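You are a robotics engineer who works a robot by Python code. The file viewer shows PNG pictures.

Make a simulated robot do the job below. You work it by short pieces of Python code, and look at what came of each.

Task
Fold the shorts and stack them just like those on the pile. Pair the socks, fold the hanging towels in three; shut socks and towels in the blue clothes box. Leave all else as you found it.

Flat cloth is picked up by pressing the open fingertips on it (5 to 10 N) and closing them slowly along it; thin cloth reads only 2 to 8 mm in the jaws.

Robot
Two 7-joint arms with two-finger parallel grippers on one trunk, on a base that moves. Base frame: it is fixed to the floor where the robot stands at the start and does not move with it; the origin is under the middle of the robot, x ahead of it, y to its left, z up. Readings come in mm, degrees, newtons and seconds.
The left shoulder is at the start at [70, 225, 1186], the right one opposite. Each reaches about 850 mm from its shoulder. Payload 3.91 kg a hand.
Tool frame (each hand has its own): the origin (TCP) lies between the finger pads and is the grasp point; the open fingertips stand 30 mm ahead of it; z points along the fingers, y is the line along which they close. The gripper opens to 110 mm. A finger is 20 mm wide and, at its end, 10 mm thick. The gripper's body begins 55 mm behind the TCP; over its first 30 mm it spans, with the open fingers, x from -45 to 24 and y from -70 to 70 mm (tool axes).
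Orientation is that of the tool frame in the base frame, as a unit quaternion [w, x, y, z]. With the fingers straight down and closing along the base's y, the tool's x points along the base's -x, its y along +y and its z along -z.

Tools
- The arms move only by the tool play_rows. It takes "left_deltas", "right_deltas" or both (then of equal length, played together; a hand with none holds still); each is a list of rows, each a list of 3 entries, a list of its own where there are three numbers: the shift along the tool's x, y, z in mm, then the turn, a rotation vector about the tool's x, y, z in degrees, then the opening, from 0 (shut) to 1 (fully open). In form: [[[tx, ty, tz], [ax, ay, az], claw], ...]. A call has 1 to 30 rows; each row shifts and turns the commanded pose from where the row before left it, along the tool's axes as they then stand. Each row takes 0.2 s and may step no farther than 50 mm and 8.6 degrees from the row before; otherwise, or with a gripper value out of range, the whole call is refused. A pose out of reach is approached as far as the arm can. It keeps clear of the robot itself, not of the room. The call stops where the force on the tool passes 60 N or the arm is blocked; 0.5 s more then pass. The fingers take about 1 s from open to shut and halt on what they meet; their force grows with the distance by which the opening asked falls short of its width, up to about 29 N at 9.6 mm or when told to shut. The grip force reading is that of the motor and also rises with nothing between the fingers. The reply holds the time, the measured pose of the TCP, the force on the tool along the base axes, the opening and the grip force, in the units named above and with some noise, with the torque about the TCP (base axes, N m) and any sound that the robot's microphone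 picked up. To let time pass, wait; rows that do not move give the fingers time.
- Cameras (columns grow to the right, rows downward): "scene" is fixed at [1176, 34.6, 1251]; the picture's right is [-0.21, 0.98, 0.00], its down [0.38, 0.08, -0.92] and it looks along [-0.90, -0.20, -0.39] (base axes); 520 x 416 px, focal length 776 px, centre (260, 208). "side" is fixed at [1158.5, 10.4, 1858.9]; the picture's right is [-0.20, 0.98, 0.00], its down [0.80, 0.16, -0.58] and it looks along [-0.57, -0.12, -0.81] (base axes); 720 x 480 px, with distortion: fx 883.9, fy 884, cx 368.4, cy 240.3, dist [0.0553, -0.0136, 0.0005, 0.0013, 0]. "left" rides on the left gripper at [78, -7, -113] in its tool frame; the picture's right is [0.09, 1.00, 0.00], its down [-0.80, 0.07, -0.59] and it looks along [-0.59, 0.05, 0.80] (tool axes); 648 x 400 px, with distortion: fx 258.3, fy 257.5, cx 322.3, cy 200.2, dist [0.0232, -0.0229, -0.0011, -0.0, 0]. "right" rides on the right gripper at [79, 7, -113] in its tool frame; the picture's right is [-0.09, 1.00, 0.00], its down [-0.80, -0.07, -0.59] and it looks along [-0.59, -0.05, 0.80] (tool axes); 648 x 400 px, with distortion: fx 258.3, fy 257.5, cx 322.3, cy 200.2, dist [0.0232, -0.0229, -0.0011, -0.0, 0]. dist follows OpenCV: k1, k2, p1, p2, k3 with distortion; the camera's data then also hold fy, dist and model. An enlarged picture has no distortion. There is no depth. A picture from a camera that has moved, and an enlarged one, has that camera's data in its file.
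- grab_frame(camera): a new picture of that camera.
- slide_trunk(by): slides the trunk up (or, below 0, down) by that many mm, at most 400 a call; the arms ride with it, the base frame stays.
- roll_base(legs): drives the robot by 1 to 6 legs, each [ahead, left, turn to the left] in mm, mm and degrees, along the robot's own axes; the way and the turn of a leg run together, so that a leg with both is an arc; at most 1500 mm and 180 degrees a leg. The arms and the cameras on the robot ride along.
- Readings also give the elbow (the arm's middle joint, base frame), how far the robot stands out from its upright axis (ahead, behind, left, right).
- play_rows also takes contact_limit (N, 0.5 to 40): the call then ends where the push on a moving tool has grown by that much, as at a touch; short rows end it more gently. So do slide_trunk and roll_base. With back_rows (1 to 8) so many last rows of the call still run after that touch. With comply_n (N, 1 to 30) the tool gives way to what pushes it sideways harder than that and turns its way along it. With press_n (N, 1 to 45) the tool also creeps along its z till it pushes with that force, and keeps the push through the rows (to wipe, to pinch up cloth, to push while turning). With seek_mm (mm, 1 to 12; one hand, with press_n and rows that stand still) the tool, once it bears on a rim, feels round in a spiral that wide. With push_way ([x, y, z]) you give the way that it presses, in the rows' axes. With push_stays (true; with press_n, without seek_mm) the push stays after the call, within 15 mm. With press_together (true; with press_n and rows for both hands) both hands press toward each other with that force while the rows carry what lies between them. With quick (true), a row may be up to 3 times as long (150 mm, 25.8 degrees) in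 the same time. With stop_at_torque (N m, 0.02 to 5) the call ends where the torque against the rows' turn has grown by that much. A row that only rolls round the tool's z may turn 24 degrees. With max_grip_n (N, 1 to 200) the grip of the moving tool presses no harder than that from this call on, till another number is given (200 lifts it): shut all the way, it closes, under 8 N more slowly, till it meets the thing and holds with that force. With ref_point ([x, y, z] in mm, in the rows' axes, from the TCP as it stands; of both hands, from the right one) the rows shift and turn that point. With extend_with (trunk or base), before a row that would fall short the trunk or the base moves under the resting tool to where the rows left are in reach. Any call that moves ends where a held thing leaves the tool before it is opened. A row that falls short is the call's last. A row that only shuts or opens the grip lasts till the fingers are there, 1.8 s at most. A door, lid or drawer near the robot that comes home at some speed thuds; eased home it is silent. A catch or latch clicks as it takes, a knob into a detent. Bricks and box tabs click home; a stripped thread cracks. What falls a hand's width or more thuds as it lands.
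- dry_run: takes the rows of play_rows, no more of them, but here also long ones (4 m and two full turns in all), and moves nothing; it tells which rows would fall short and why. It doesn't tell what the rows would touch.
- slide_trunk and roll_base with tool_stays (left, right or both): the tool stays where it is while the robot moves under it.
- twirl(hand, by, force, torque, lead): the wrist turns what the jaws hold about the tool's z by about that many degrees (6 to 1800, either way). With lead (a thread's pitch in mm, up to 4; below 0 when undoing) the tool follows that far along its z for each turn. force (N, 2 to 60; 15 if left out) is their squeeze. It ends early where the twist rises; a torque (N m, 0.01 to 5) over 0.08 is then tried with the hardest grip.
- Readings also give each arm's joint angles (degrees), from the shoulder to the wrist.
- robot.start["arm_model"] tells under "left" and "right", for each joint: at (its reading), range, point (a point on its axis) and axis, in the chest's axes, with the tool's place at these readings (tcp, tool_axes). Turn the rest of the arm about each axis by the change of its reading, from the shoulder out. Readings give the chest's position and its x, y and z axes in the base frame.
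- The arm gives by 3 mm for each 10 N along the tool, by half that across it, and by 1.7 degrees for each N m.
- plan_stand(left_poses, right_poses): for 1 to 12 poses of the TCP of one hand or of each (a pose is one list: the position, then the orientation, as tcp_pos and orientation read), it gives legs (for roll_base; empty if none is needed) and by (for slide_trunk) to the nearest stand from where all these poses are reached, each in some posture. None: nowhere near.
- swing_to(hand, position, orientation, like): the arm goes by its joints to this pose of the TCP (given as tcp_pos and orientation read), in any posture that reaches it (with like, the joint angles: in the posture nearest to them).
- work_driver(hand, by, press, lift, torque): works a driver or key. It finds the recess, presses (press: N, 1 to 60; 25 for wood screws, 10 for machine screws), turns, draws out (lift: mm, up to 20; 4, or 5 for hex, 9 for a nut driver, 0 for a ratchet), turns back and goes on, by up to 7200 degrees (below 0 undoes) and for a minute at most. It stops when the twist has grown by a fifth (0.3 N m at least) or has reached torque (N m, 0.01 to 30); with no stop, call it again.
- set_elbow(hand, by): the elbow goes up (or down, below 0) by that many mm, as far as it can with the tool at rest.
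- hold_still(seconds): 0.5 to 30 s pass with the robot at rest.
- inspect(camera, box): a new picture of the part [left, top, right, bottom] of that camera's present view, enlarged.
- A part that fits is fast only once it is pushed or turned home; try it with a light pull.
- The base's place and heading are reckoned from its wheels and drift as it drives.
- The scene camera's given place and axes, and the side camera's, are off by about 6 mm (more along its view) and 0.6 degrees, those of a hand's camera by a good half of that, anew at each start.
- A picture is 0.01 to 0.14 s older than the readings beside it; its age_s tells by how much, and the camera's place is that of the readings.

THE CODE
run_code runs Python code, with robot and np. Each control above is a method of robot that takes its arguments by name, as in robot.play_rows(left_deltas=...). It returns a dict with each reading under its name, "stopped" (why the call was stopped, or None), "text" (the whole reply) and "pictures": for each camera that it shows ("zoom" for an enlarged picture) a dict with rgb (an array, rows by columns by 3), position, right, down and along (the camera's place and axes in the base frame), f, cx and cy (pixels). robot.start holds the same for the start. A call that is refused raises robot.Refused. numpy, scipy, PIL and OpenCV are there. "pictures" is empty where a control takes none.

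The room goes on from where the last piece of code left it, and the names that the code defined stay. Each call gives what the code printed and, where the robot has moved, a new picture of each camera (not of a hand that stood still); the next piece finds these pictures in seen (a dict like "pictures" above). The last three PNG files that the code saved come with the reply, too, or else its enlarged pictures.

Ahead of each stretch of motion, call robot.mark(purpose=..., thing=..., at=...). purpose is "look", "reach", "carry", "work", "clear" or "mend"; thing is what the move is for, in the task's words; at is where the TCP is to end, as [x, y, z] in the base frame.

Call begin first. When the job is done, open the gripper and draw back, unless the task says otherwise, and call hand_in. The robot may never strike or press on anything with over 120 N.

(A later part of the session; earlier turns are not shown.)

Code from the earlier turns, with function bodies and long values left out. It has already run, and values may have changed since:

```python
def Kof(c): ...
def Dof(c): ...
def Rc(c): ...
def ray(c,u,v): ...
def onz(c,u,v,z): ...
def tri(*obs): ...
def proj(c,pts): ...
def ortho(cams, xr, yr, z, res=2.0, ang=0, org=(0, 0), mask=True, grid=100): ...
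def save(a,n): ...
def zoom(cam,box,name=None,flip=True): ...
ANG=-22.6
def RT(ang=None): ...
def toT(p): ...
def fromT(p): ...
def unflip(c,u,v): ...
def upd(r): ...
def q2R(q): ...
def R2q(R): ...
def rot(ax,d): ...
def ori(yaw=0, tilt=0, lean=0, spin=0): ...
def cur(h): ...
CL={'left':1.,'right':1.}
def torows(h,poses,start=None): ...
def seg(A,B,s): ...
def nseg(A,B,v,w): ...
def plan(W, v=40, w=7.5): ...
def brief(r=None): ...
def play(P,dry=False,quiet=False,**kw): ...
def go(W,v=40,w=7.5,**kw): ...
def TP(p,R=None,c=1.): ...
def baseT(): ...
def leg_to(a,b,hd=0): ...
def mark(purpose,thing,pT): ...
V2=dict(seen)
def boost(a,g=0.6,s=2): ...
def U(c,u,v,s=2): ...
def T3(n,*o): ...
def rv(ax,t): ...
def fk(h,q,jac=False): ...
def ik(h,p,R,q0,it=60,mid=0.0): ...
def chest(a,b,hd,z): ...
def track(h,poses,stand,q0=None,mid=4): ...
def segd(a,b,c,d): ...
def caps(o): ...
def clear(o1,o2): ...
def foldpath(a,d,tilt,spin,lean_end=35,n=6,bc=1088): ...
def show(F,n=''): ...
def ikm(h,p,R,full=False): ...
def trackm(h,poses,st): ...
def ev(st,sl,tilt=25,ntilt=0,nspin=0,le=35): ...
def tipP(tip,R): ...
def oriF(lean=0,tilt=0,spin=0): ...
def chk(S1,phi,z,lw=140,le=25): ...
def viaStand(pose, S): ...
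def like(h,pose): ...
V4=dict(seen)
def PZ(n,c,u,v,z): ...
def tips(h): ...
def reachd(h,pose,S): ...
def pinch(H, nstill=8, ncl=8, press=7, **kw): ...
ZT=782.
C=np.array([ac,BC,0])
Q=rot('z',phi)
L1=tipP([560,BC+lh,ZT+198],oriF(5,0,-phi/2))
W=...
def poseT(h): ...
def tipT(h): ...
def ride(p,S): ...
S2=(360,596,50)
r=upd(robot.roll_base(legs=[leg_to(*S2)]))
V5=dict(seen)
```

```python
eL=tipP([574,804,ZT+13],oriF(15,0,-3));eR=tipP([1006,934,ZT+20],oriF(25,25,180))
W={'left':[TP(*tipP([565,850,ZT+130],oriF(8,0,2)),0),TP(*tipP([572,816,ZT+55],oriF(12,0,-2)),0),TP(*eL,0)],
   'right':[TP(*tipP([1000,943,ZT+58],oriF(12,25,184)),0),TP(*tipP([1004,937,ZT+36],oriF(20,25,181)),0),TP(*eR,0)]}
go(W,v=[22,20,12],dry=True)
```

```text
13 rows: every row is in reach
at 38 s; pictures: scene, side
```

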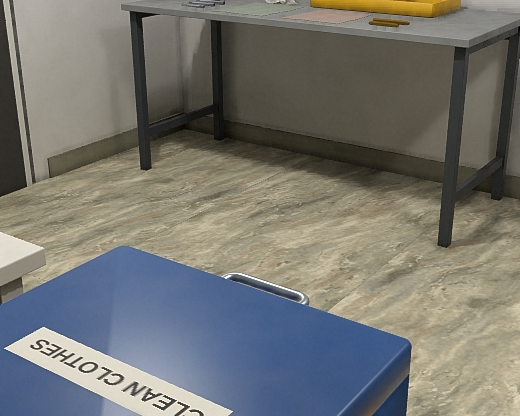

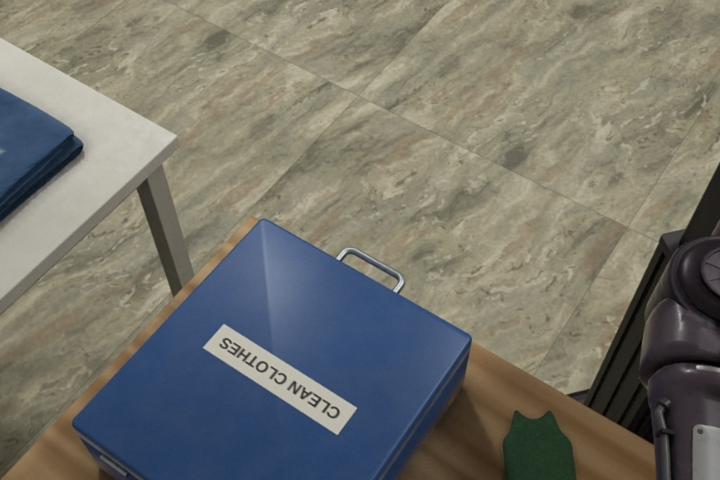

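```python
mark('work','shorts (lay left half on right half)',eL[0])
r=go(W,v=[22,20,12]);print(tipT('left'),tipT('right'))
save(np.hstack([boost(zoom('right',[230,100,420,230])['rgb'],s=1),boost(zoom('left',[230,90,420,230])['rgb'],s=1)]),'z1.png')
```

```text
t=42.2 stopped=None base=[556.3, 402.8, 27.7] chestz=1187.4 out=[690.0, 260.0, 290.0, 500.0]
 left: T[574.3 795.6 824.6] z[  0.  26. -97.] x[-100.    5.    1.] F[ 0.4 -0.5  1.5] open 2.6 grip 28.9 J[103.3, -14.5, -119.1, 110.9, -69.5, -3.7, 159.5] elb[ 479.6  942.7 1244. ]
 right: T[993.4 922.1 827. ] z[ 42.  38. -82.] x[ 91. -18.  38.] F[-0.7  0.  -0.8] open 6.7 grip 5.5 J[79.3, 44.8, -99.6, 78.6, -43.3, -26.1, -7.8] elb[ 869.2  542.7 1142. ]
  > left joints allow a turn about the tool's z of: [60.0, -10.0]
  > right joints allow a turn about the tool's z of: [340.0, -190.0]
[574.3 803.3 795.6] [1006.1  933.6  802.3]
at 42 s; pictures: scene, right, left, side, z1.png
```

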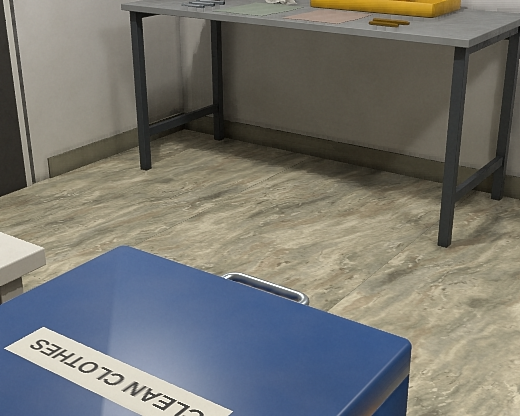

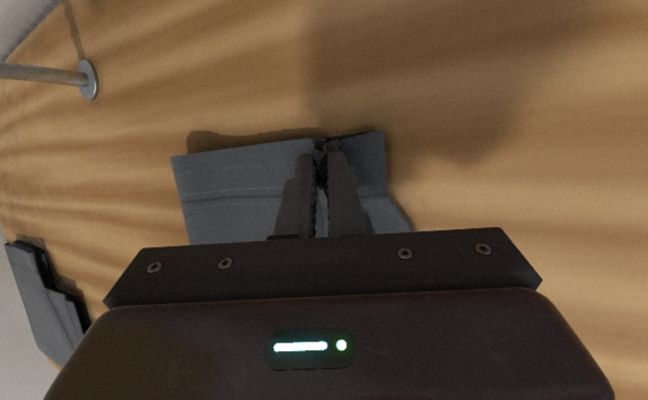

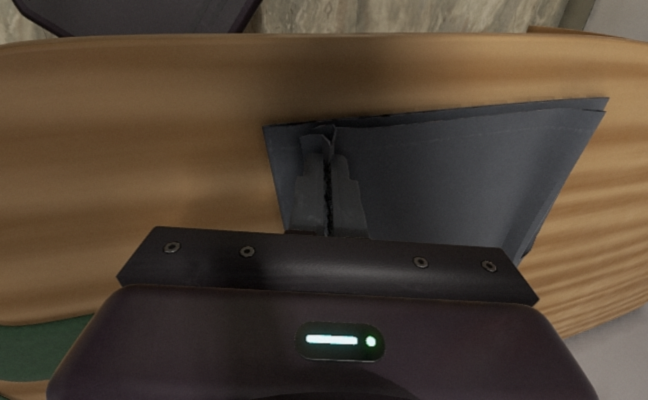

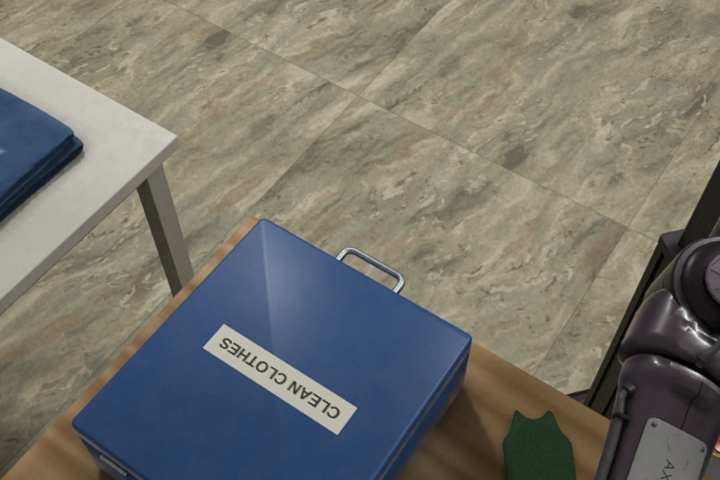

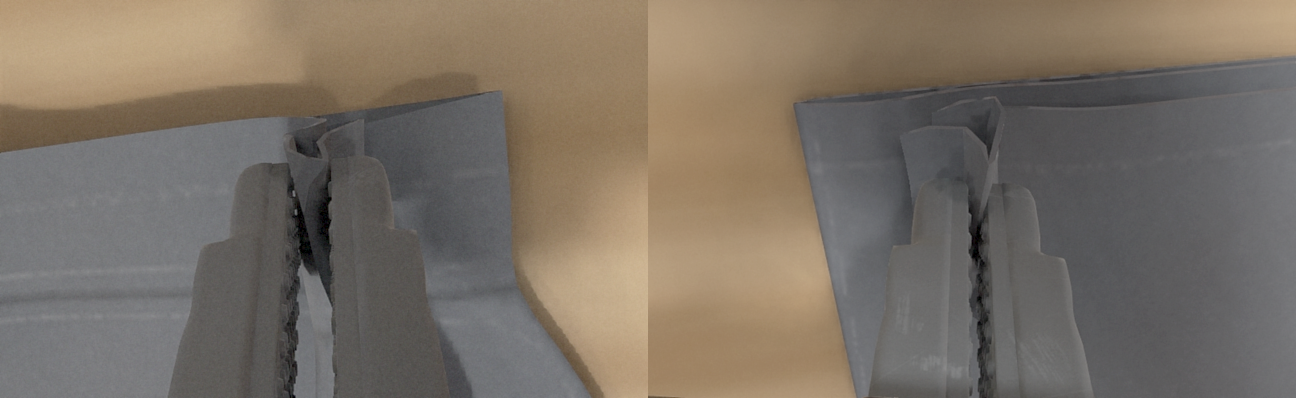

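```python
W={'left':[TP(*tipP([574,799,ZT+14],oriF(14,0,-3)),.13),TP(*tipP([574,791,ZT+15],oriF(12,0,-3)),.24),TP(*tipP([574,752,ZT+16],oriF(0,0,-5)),.24),TP(*tipP([580,790,ZT+90],oriF(0,0,-8)),.3),TP(*tipP([590,860,ZT+170],oriF(0,0,-8)),.45)],
   'right':[TP(*tipP([1006,930,ZT+22],oriF(23,25,180)),.15),TP(*tipP([1006,922,ZT+23],oriF(20,25,180)),.26),TP(*tipP([1004,882,ZT+24],oriF(8,25,180)),.26),TP(*tipP([970,880,ZT+95],oriF(4,20,175)),.3),TP(*tipP([915,890,ZT+170],oriF(0,12,165)),.45)]}
vv=[3,4,10,30,35]
r=go(W,v=vv,dry=True)
if r.get('every row is in reach') is not None or 'every row' in r['text']:
    mark('clear','shorts',W['left'][-1][0]@RT())
    r=go(W,v=vv)
```

```text
15 rows: every row is in reach
t=45.9 stopped=None base=[556.3, 402.8, 27.7] chestz=1186.8 out=[640.0, 260.0, 340.0, 450.0]
 left: T[590.4 860.4 981.5] z[  -0.   -0. -100.] x[-99.  14.   0.] F[0.4 0.4 0. ] open 49.9 grip 0.1 J[118.9, 13.4, -105.2, 116.1, -70.2, 21.5, 134.3] elb[ 357.6 1019.6 1326. ]
 right: T[909.6 890.1 981.6] z[ 21.   0. -98.] x[ 94. -26.  20.] F[-0.5  0.6 -1. ] open 49.6 grip 0.1 J[109.8, 31.9, -111.0, 80.4, -83.8, 6.0, 21.8] elb[ 846.3  600.3 1270. ]
  > left joints allow a turn about the tool's z of: [330.0, -40.0]
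  > right joints allow a turn about the tool's z of: [150.0, -200.0]
at 46 s; pictures: scene, right, left, side
```

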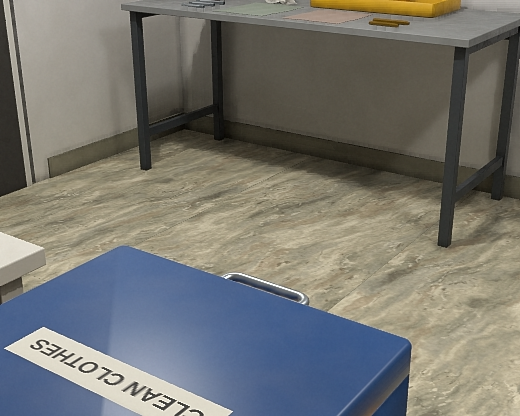

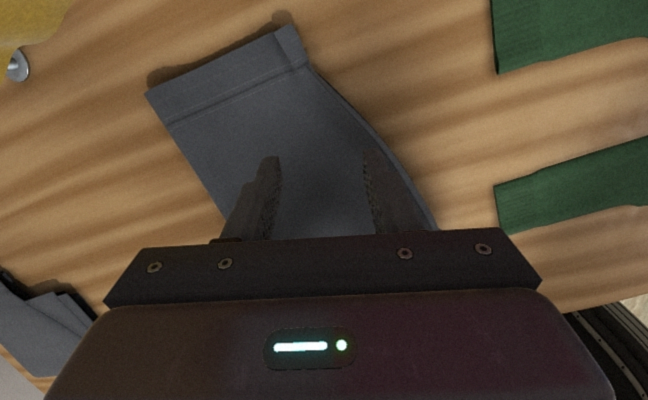

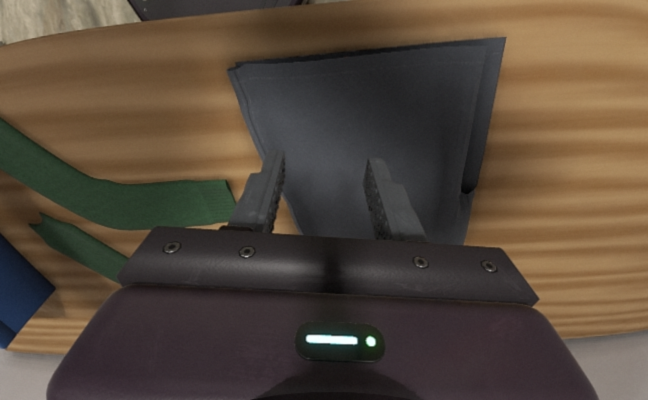

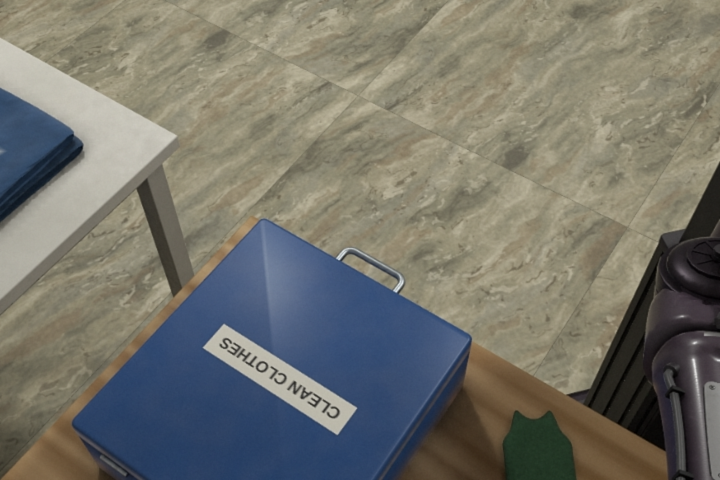

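```python
V6=dict(seen)
za=zoom('right',[130,10,450,240]);zb=zoom('left',[215,25,520,245])
save(boost(za['rgb']),'z1.png');save(boost(zb['rgb'][::-1,::-1]),'z2.png')
save(np.hstack([boost(ortho([V6['right']],(500,1060),(720,1140),790,.8,ang=ANG,grid=50),s=1),boost(ortho([V6['left']],(500,1060),(720,1140),790,.8,ang=ANG,grid=50),s=1)]),'o.png')
```

```text
at 46 s; pictures: z1.png, z2.png, o.png
```

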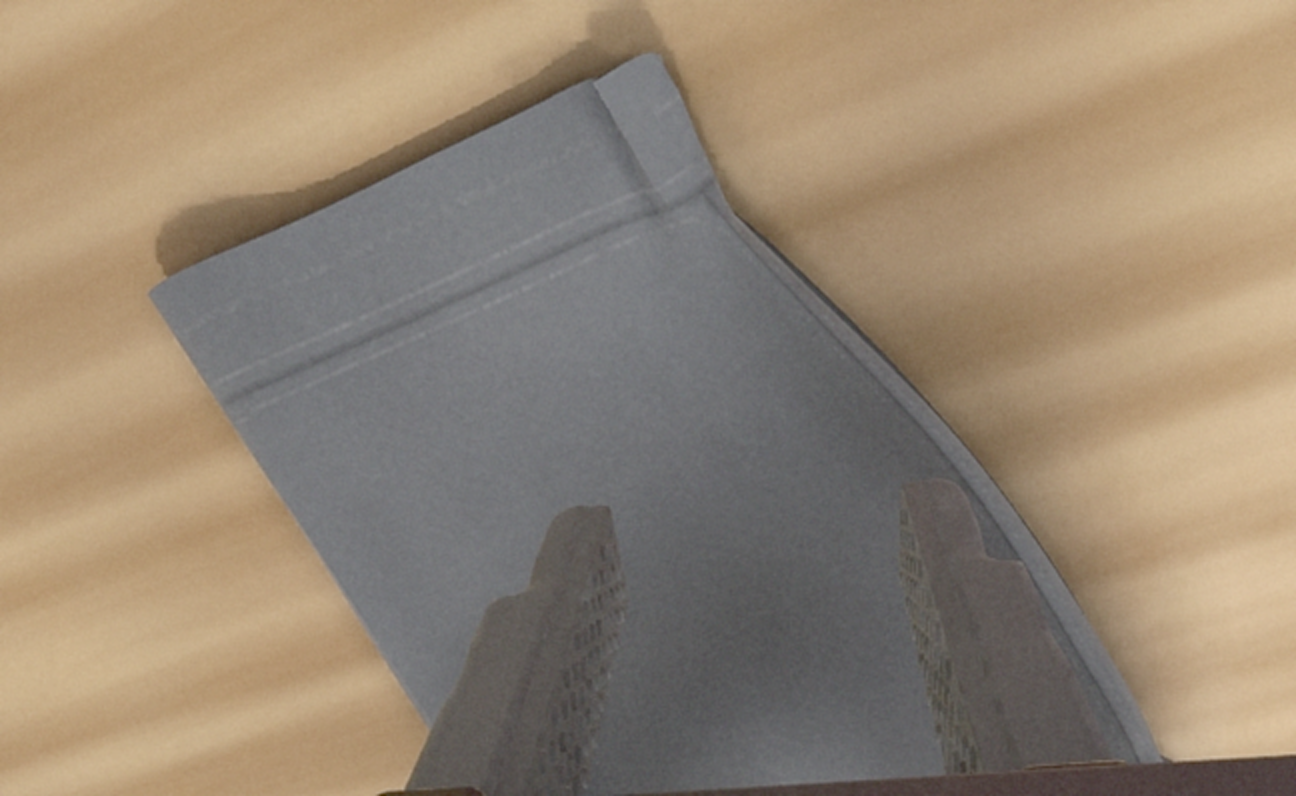

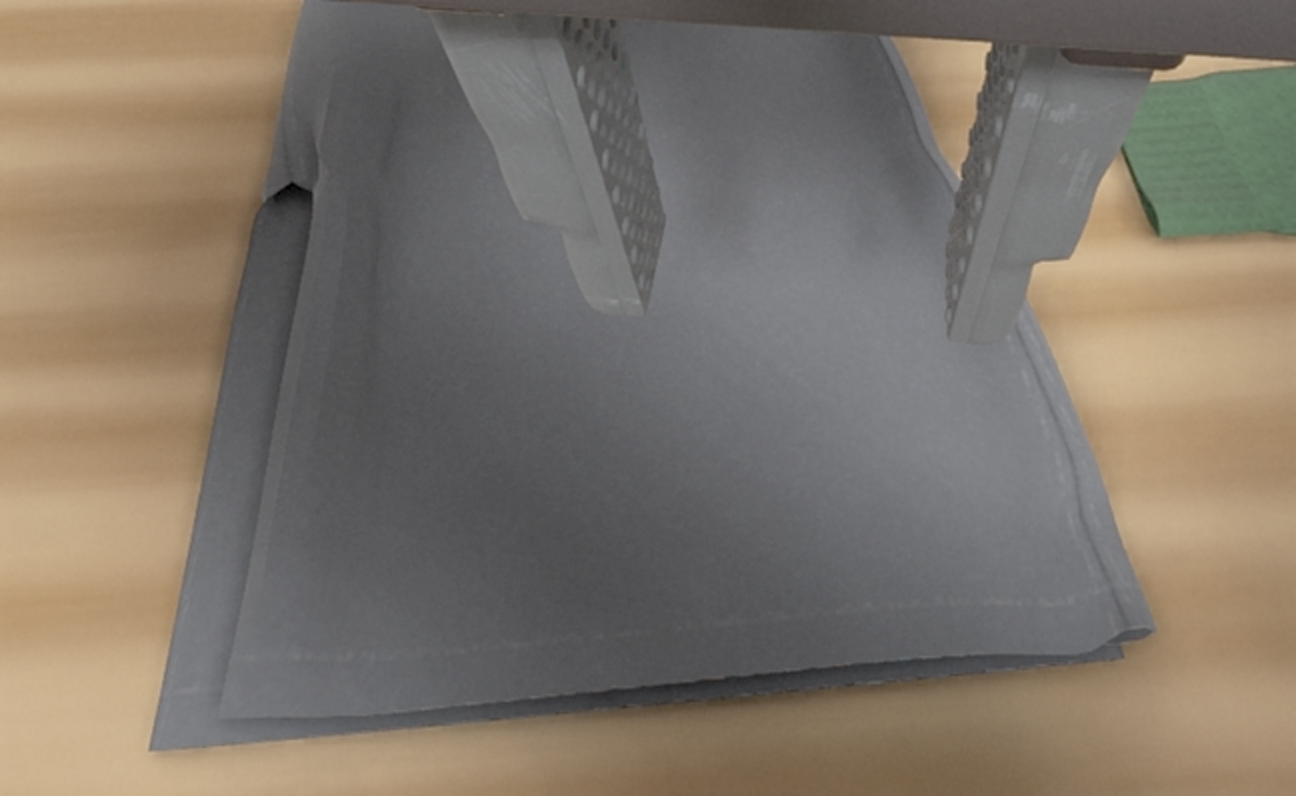

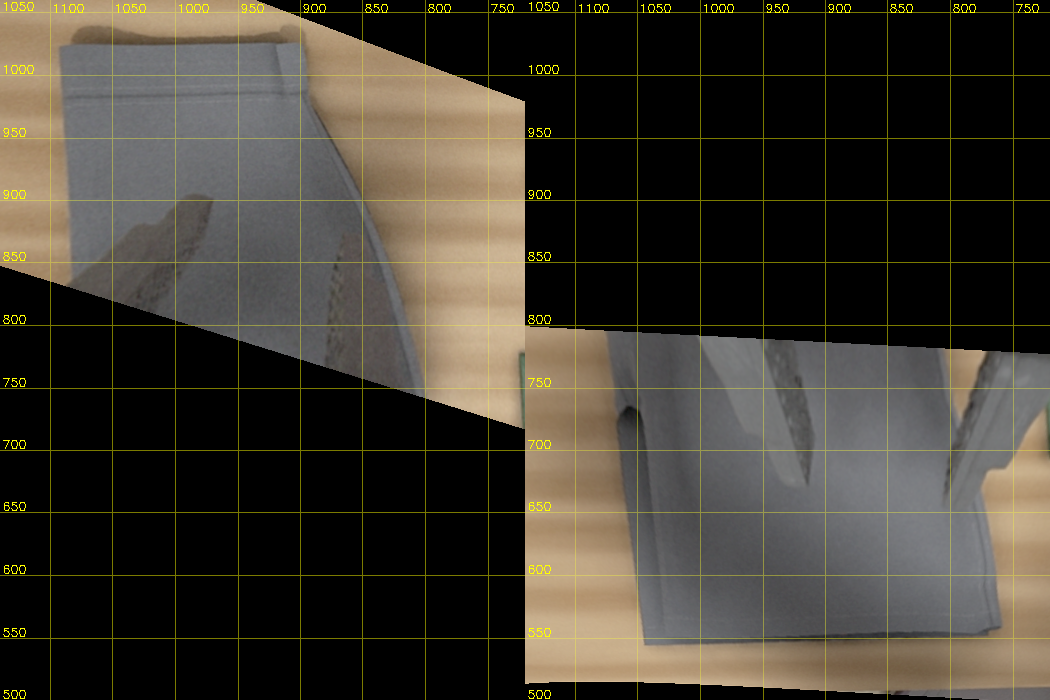

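```python
def evalp(S,Lp,Rp,n=''):
    N=trackm('left',Lp,S);F=trackm('right',Rp,S)
    print(n,np.round(S),'L e',round(max(o['e'] for o in N)),'m',round(min(o['m'] for o in N)),'d',max(reachd('left',p,S) for p in Lp),'elb b',round(max(o['P'][3][1] for o in N)),'| R e',round(max(o['e'] for o in F)),'m',round(min(o['m'] for o in F)),'d',max(reachd('right',p,S) for p in Rp),'clr',round(min(clear(x,y) for x,y in zip(N,F))));return N,F
def cross(b,sp,path): return [tipP([a,b,z],oriF(0,t,sp)) for a,z,t in path]
pick=[(758,ZT+4,0),(758,ZT+150,5),(758,ZT+300,10)]
for S in[(359,586,50.4,1186),(340,680,35,1186),(330,720,30,1186),(330,780,20,1186)]: evalp(S,cross(1052,-90,pick),cross(822,90,pick),'pick')
lay=[(900,808+255,25),(870,808+185,28),(800,808+150,32),(730,808+100,36),(665,808+40,42),(640,808+14,45),(600,808+16,35)]
for S in[(350,1260,50,1186),(340,1350,35,1186),(300,1350,35,1186),(300,1390,30,1186),(280,1350,30,1186),(260,1400,25,1186),(300,1300,40,1186)]: evalp(S,cross(1722,-90,lay),cross(1492,90,lay),'lay')
```

```text
pick [ 359.  586.   50. 1186.] L e 0 m 4 d 620 elb b 976 | R e 0 m 3 d 414 clr 113
pick [ 340  680   35 1186] L e 0 m 5 d 543 elb b 1123 | R e 0 m 4 d 410 clr 130
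pick [ 330  720   30 1186] L e 0 m 5 d 524 elb b 1164 | R e 0 m 3 d 408 clr 130
pick [ 330  780   20 1186] L e 0 m 4 d 477 elb b 1229 | R e 0 m 5 d 408 clr 130
lay [ 350 1260   50 1186] L e 0 m 0 d 647 elb b 1759 | R e 29 m 2 d 410 clr 111
lay [ 340 1350   35 1186] L e 0 m 13 d 565 elb b 1873 | R e 34 m 2 d 408 clr 122
lay [ 300 1350   35 1186] L e 0 m 16 d 603 elb b 1875 | R e 23 m 2 d 437 clr 125
lay [ 300 1390   30 1186] L e 0 m 13 d 574 elb b 1920 | R e 24 m 2 d 431 clr 125
lay [ 280 1350   30 1186] L e 0 m 19 d 602 elb b 1880 | R e 22 m 2 d 472 clr 130
lay [ 260 1400   25 1186] L e 0 m 15 d 591 elb b 1933 | R e 22 m 3 d 477 clr 130
lay [ 300 1300   40 1186] L e 0 m 5 d 638 elb b 1818 | R e 23 m 2 d 451 clr 119
at 46 s; pictures: none, as the robot has not moved
```

```python
for n,c,u,v in[('skirt',V4['left'],497,43),('skirt',V4['left'],516,3),('skirt5',V5['left'],548,78),('skirt5',V5['left'],590,5)]: PZ(n,c,u,v,0)
PZ('tbl corner',V2['left'],635,39,ZT);PZ('tbl end',V2['left'],490,223,ZT)
lay=[(890,808+255,38),(840,808+185,40),(780,808+150,40),(715,808+95,40),(665,808+40,40),(640,808+14,40),(600,808+16,28)]
for S in[(270,1290,35,1186),(290,1290,35,1186),(270,1310,30,1186),(250,1330,28,1186),(300,1260,40,1186),(290,1290,35,1240),(290,1290,35,1130)]: N,F=evalp(S,cross(1722,-90,lay),cross(1492,90,lay),'lay');print('    ',N[-2]['q'],F[-2]['q'],[round(o['e']) for o in F])
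```

```text
skirt [ 521.7 1980.2    0. ]
skirt [ 402.7 1988.8    0. ]
skirt5 [ 495.4 1959.9    0. ]
skirt5 [ 223.6 1956.5    0. ]
tbl corner [ 503.6 1867.7  782. ]
tbl end [1035.3 1888.7  782. ]
lay [ 270 1290   35 1186] L e 0 m 30 d 597 elb b 1814 | R e 0 m 2 d 460 clr 130
     [  77.    58.5 -102.   108.9  -28.9  -19.1    1.5] [ 104.8  -16.3 -128.   105.5  -82.   -13.8  156.6] [0, 0, 0, 0, 0, 0, 0]
lay [ 290 1290   35 1186] L e 0 m 30 d 578 elb b 1815 | R e 0 m 1 d 447 clr 130
     [  76.8   62.2 -102.8  112.2  -27.9  -19.4    0.3] [ 105.2  -19.7 -127.3  105.8  -82.6  -11.8  159.8] [0, 0, 0, 0, 0, 0, 0]
lay [ 270 1310   30 1186] L e 0 m 27 d 570 elb b 1840 | R e 0 m 2 d 465 clr 130
     [  76.5   65.3 -103.4  115.   -27.1  -23.1    3. ] [ 104.6  -18.3 -127.   106.   -82.1  -15.8  154.9] [0, 0, 0, 0, 0, 0, 0]
lay [ 250 1330   28 1186] L e 0 m 27 d 574 elb b 1861 | R e 0 m 3 d 473 clr 130
     [  76.8   63.3 -103.7  115.1  -27.6  -25.9    6.2] [ 104.3  -14.6 -127.5  108.1  -81.3  -19.2  152. ] [0, 0, 0, 0, 0, 0, 0]
lay [ 300 1260   40 1186] L e 0 m 28 d 601 elb b 1777 | R e 0 m 1 d 444 clr 127
     [  77.    57.3 -101.2  105.9  -29.4  -14.2   -2.8] [ 105.   -19.5 -127.8  102.9  -82.9   -8.7  160.8] [0, 0, 0, 0, 0, 0, 0]
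lay [ 290 1290   35 1240] L e 0 m 36 d 576 elb b 1812 | R e 0 m 0 d 444 clr 130
     [  69.5   58.9 -103.9  106.   -19.8  -19.6   -5.5] [  93.3  -19.7 -131.3   97.7  -83.8  -20.1  157.7] [0, 0, 0, 0, 0, 0, 0]
lay [ 290 1290   35 1130] L e 0 m 26 d 586 elb b 1816 | R e 0 m 4 d 457 clr 130
     [  84.9   64.6 -101.2  116.9  -36.8  -17.4    7. ] [ 118.1  -18.7 -122.8  112.5  -79.8   -2.7  160. ] [0, 0, 0, 0, 0, 0, 0]
at 46 s; pictures: none, as the robot has not moved
```

```python
def trygo(W,v=40,w=7.5,mk=None,**kw):
    P=plan(W,v,w);r=play(P,dry=True)
    if 'every row is in reach' not in r['text']: print('NOT MOVED');return None
    if mk: mark(mk[0],mk[1],toT(W[mk[2] if len(mk)>2 else next(iter(W))][-1][0]))
    return play(P,**kw)
mark('reach','shorts (cross-fold line)',[758,1052,920])
r=upd(robot.roll_base(legs=[leg_to(280,700,32)]));brief(r);print(baseT())
W={'left':[TP(*tipP([758,1045,ZT+110],oriF(0,0,-90)),.64)],'right':[TP(*tipP([758,825,ZT+110],oriF(0,0,90)),.64)]}
r=trygo(W,mk=('reach','shorts (cross-fold line)'))
```

```text
t=47.5 stopped=None base=[525.1, 543.0, 9.1] chestz=1186.8 out=[640.0, 260.0, 340.0, 450.0]
 left: T[584.3 887.8 981.6] z[  -0.    0. -100.] x[-89.  45.   0.] F[ 0.2  0.5 -0.6] open 49.9 grip 0.1 J[118.9, 13.3, -105.1, 116.1, -70.2, 21.5, 134.4] elb[ 414.8 1113.9 1326. ]
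 right: T[896.1 814.4 981.2] z[ 20.  -7. -98.] x[ 81. -55.  20.] F[-0.9  2.  -0.7] open 49.6 grip 0.1 J[109.8, 31.9, -111.0, 80.6, -84.0, 5.9, 21.8] elb[ 744.1  562.1 1270. ]
(array([276.1, 703.1]), 31.700000000000003)
9 rows: every row is in reach
t=50.4 stopped=None base=[530.0, 545.3, 9.2] chestz=1186.9 out=[650.0, 260.0, 290.0, 460.0]
 left: T[ 756.9 1046.   922. ] z[   0.   -0. -100.] x[ -0. 100.  -0.] F[0.1 0.2 0.5] open 69.9 grip 0.0 J[109.8, 0.5, -129.2, 64.5, -61.7, 34.1, 34.2] elb[ 468.4 1073.5 1277. ]
 right: T[757.5 825.8 921.5] z[   0.   -0. -100.] x[   0. -100.    0.] F[-0.   1.6 -0.6] open 70.8 grip 0.1 J[110.0, 34.8, -115.6, 104.5, -72.6, 11.9, 99.7] elb[ 744.9  547.3 1267. ]
  > left joints allow a turn about the tool's z of: [220.0, -150.0]
  > right joints allow a turn about the tool's z of: [70.0, -280.0]
at 50 s; pictures: scene, right, left, side
```

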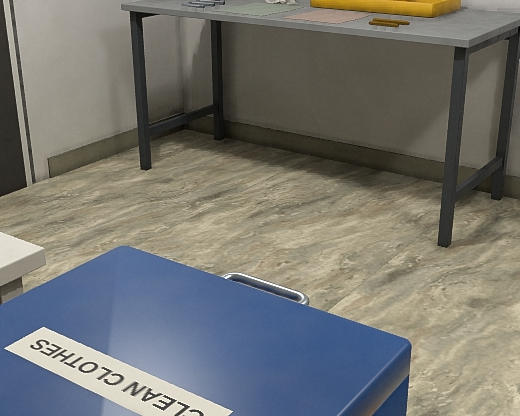

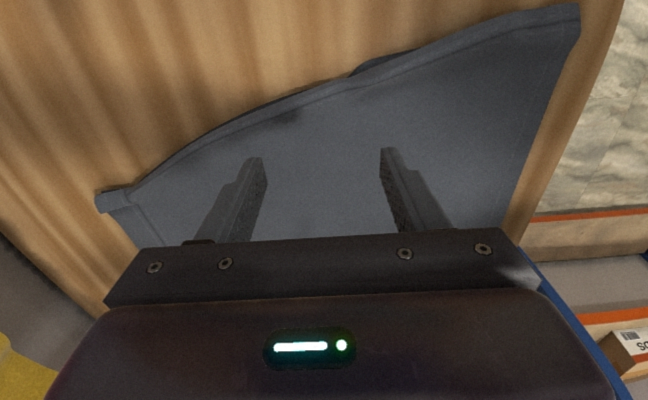

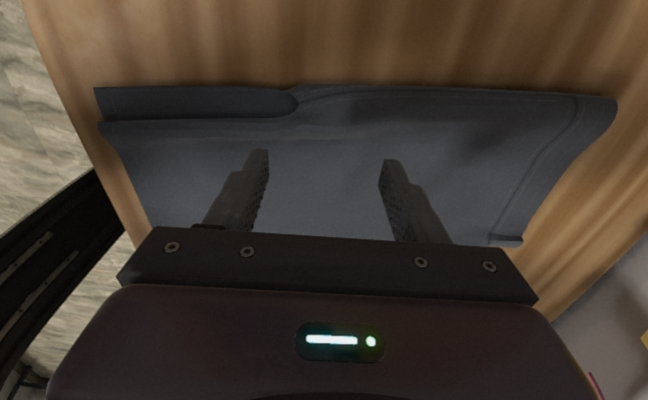

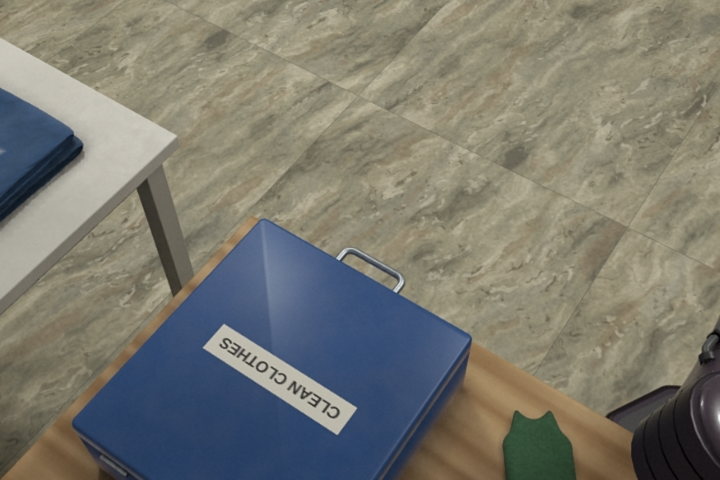

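```python
V7=dict(seen)
save(np.hstack([boost(ortho([V7['left']],(500,1060),(720,1140),790,.8,ang=ANG,grid=50),s=1),boost(ortho([V7['right']],(500,1060),(720,1140),790,.8,ang=ANG,grid=50),s=1)]),'o.png')
save(boost(zoom('left',[200,60,440,200])['rgb']),'z1.png');save(boost(zoom('right',[200,30,440,200])['rgb']),'z2.png')
```

```text
at 50 s; pictures: o.png, z1.png, z2.png
```

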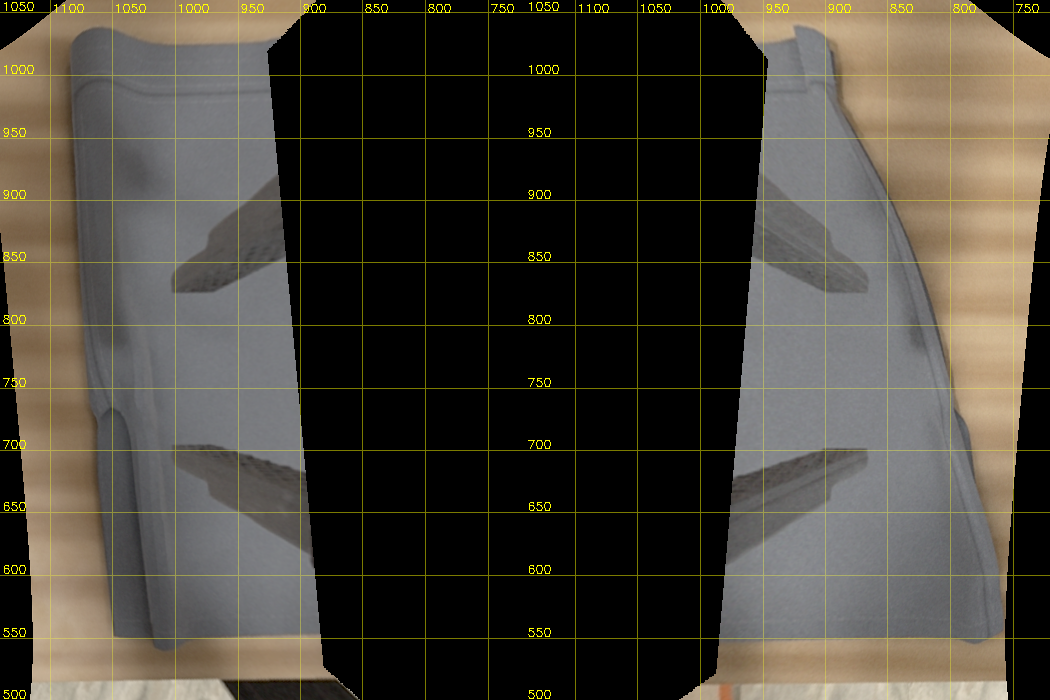

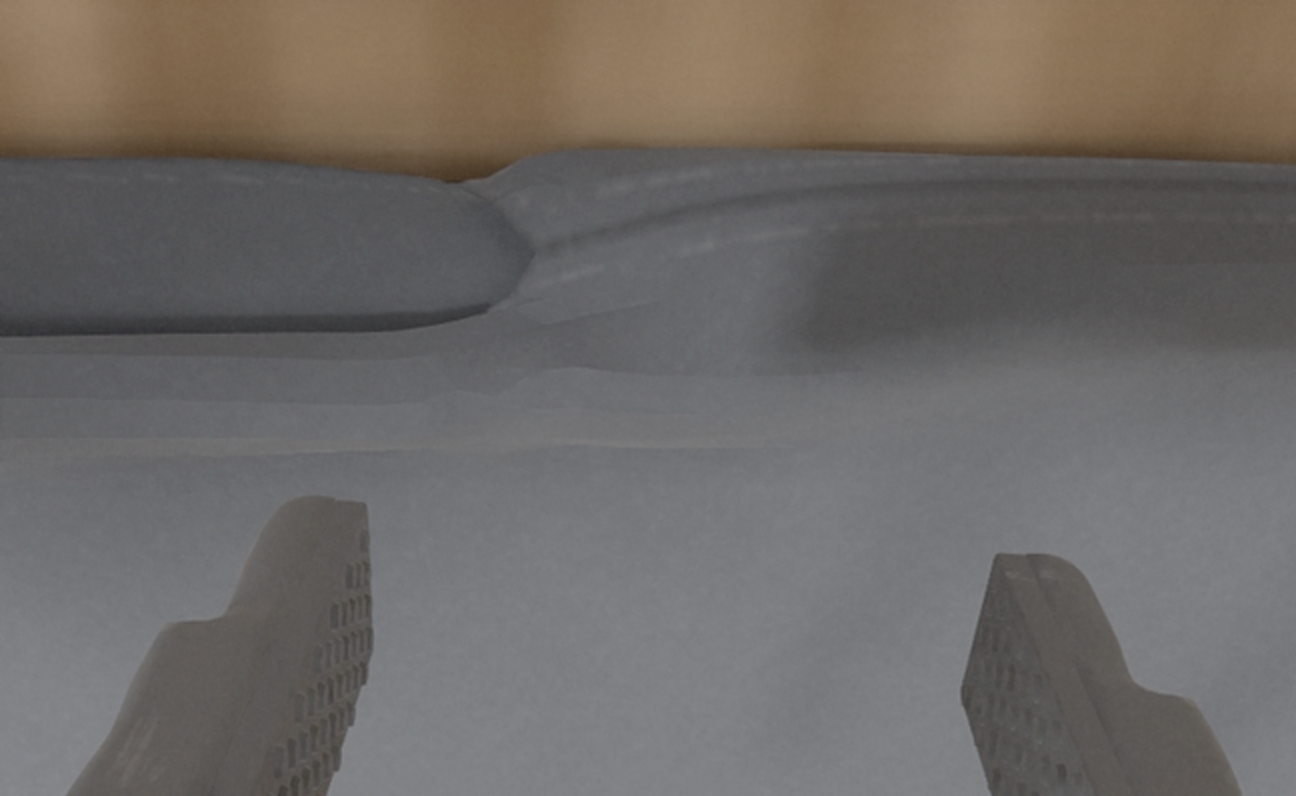

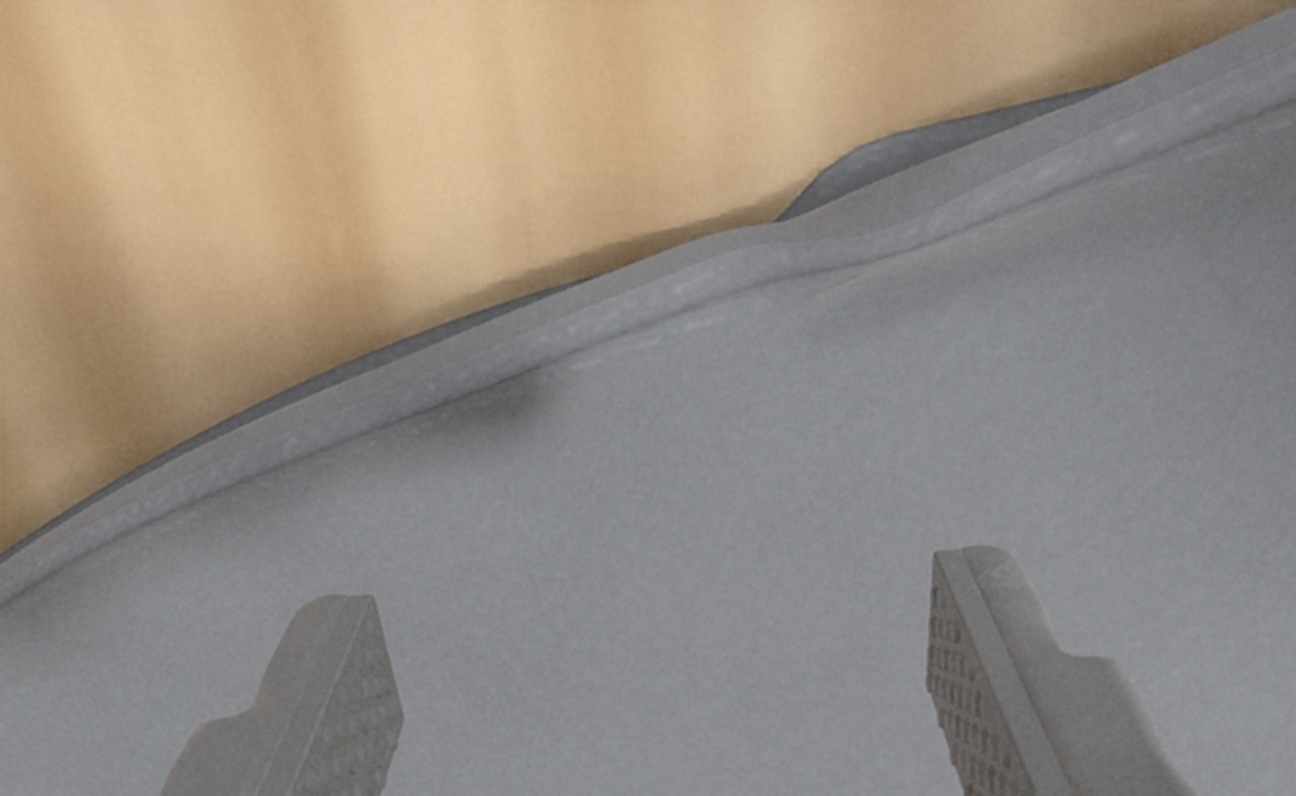

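```python
def pinch(H,nstill=6,ncl=8,press=7,**kw):
    P={}
    for h,(d0,d1) in H.items():
        p,R=cur(h);c=CL[h];d0=fromT(d0);d1=fromT(d1);ce=0.15
        P[h]=[(p+d0,R,c)]*nstill+[(p+d0+d1*(j+1)/(ncl+1),R,c+(ce-c)*(j+1)/ncl) for j in range(ncl)]+[(p+d0+d1,R,0)]*4
    return play(P,press_n=press,**kw)
gL=tipP([760,1034,ZT+16],oriF(0,0,-90));gR=tipP([760,836,ZT+16],oriF(0,0,90))
W={'left':[TP(gL[0]+[0,0,30],gL[1],.64),TP(*gL,.64)],'right':[TP(gR[0]+[0,0,30],gR[1],.64),TP(*gR,.64)]}
r=trygo(W,v=[33,15],mk=('reach','shorts (cross-fold line)'),quiet=True)
mark('work','shorts (pinch at the cross fold)',gL[0]-[0,0,12])
r=pinch({'left':([0,0,0],[0,0,0]),'right':([0,0,0],[0,0,0])},nstill=7,ncl=10,press=9);print(tips('left'),tips('right'))
save(np.hstack([boost(zoom('left',[230,70,420,230])['rgb'],s=1),boost(zoom('right',[230,70,420,230])['rgb'],s=1)]),'z1.png')
```

```text
4 rows: every row is in reach
t=59.2 stopped=None base=[530.1, 545.3, 9.2] chestz=1186.1 out=[640.0, 260.0, 290.0, 440.0]
 left: T[ 760.8 1033.7  814.7] z[   1.   -0. -100.] x[  0. 100.  -0.] F[0.4 0.1 9.4] open 8.7 grip 21.9 J[94.0, -2.7, -127.2, 54.1, -59.8, 24.1, 30.4] elb[ 488.1 1065.4 1195. ]
 right: T[760.7 836.7 814.3] z[   0.    1. -100.] x[   0. -100.   -1.] F[0.7 2.3 9.3] open 13.0 grip 26.2 J[97.5, 29.8, -120.9, 95.6, -61.9, 3.6, 96.8] elb[ 753.7  578.  1211. ]
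  > left joints allow a turn about the tool's z of: [220.0, -170.0]
  > right joints allow a turn about the tool's z of: [80.0, -280.0]
[array([ 756.6, 1033.6,  784.7]), array([ 765.3, 1033.6,  784.7])] [array([767.2, 836.9, 784.3]), array([754.2, 836.9, 784.3])]
at 61 s; pictures: scene, right, left, side, z1.png
```

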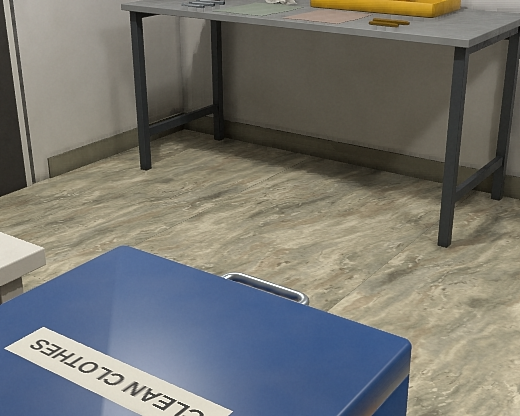

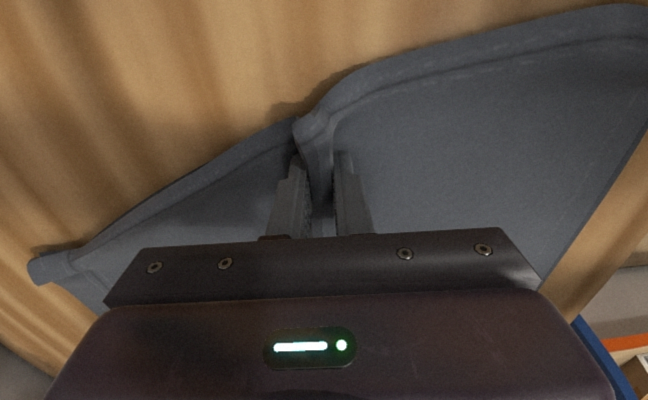

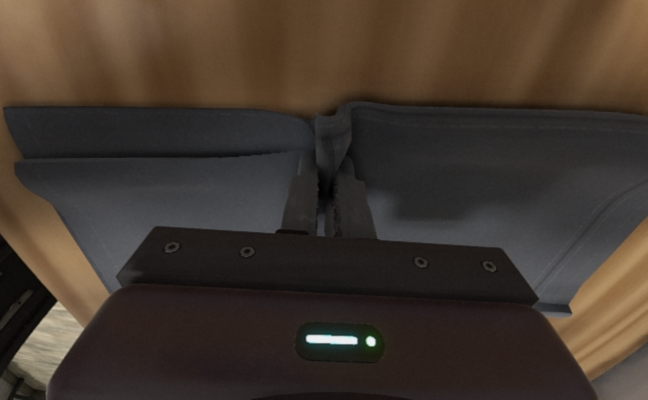

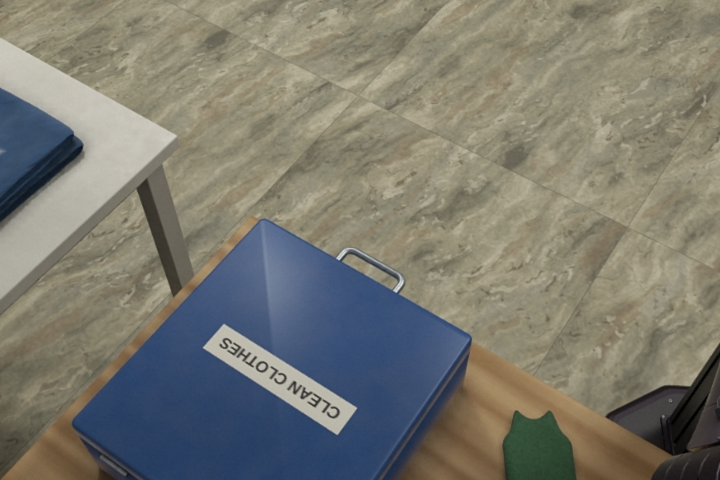

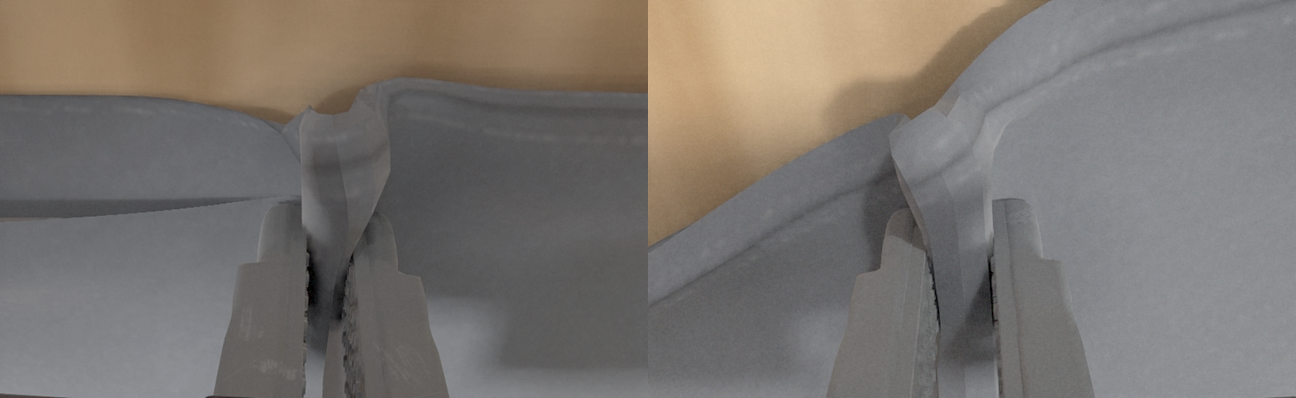

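```python
def both(path,bL,bR,cl=0):
    return {'left':[TP(*tipP([p[0],bL+p[3],p[1]],oriF(0,p[2],-90)),cl if len(p)<5 else p[4]) for p in path],'right':[TP(*tipP([p[0],bR+p[3],p[1]],oriF(0,p[2],90)),cl if len(p)<5 else p[4]) for p in path]}
W=both([(761,ZT+30,0,0),(775,ZT+130,10,5),(820,ZT+230,24,18),(875,808+268,36,30)],1034,836)
r=trygo(W,v=[12,25,28,25],mk=('carry','shorts'))
```

```text
16 rows: every row is in reach
t=66.6 stopped=None base=[530.0, 545.3, 9.2] chestz=1186.6 out=[710.0, 260.0, 360.0, 380.0]
 left: T[ 857.5 1062.8 1096.2] z[ 58.   0. -81.] x[  0. 100.   0.] F[ 0.2 -0.1 -2.5] open 8.4 grip 20.4 J[117.2, 14.0, -111.4, 70.3, -52.1, 12.5, 33.1] elb[ 415.6 1119.7 1315. ]
 right: T[ 857.5  867.  1094.6] z[ 58.  -1. -81.] x[  -0. -100.    1.] F[-1.1  1.9 -2.9] open 9.9 grip 24.9 J[135.5, 19.7, -125.3, 98.6, -76.0, 4.4, 102.0] elb[ 678.7  589.1 1384. ]
  > left joints allow a turn about the tool's z of: [230.0, -160.0]
  > right joints allow a turn about the tool's z of: [70.0, -280.0]
at 67 s; pictures: scene, right, left, side
```

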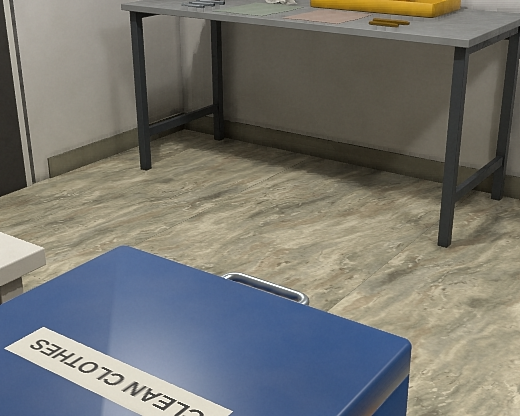

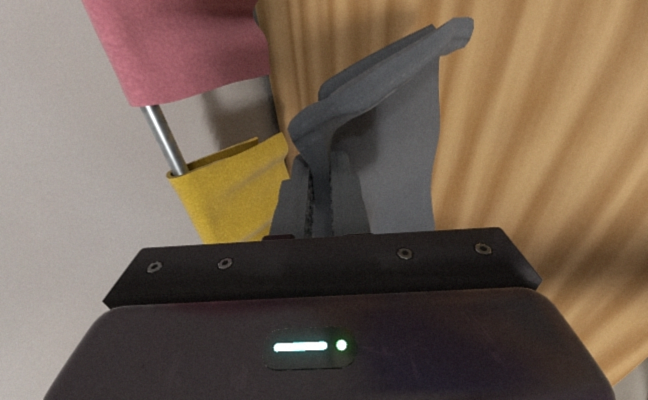

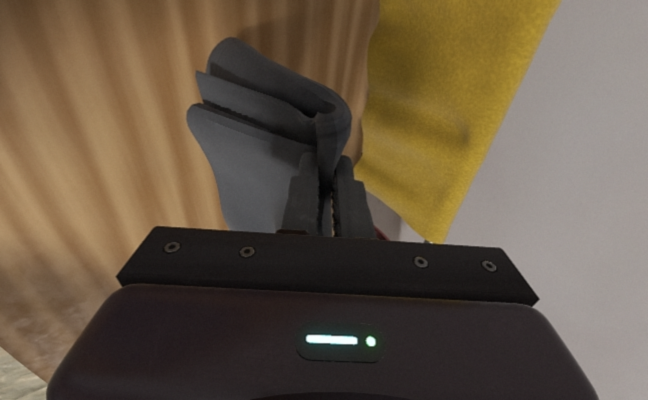

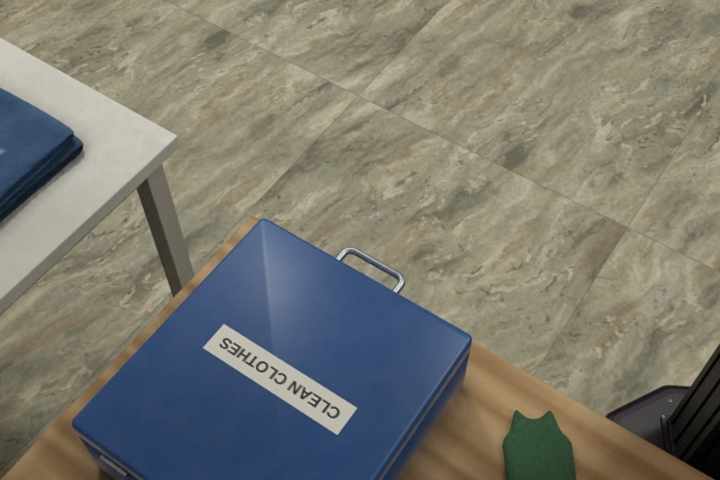

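```python
(a,b),hd=baseT();print(a,b,hd)
mark('carry','shorts (to the pile)',[857,1700,1096])
r=upd(robot.roll_base(legs=[leg_to(a,b+638,hd)]));brief(r);print(baseT(),tipT('left'),tipT('right'))
```

```text
279.7451756234889 707.1030524014044 31.8
t=71.7 stopped=None base=[773.6, 1140.7, 9.5] chestz=1186.6 out=[710.0, 260.0, 360.0, 380.0]
 left: T[ 855.6 1711.4 1095.5] z[ 58.   1. -81.] x[ -0. 100.   0.] F[ 0.1 -0.9 -1.3] open 8.4 grip 20.1 J[117.1, 13.9, -111.4, 70.3, -52.0, 12.5, 33.1] elb[ 412.9 1766.3 1315. ]
 right: T[ 855.4 1515.8 1094.3] z[ 58.  -1. -81.] x[   0. -100.    1.] F[ 0.5  0.2 -2.6] open 9.9 grip 25.3 J[135.5, 19.5, -125.2, 98.7, -76.2, 4.4, 102.1] elb[ 678.4 1237.8 1384. ]
(array([ 275.8, 1350.4]), 32.1) [ 873.  1711.6 1071.1] [ 872.9 1515.6 1069.9]
at 72 s; pictures: scene, right, left, side
```

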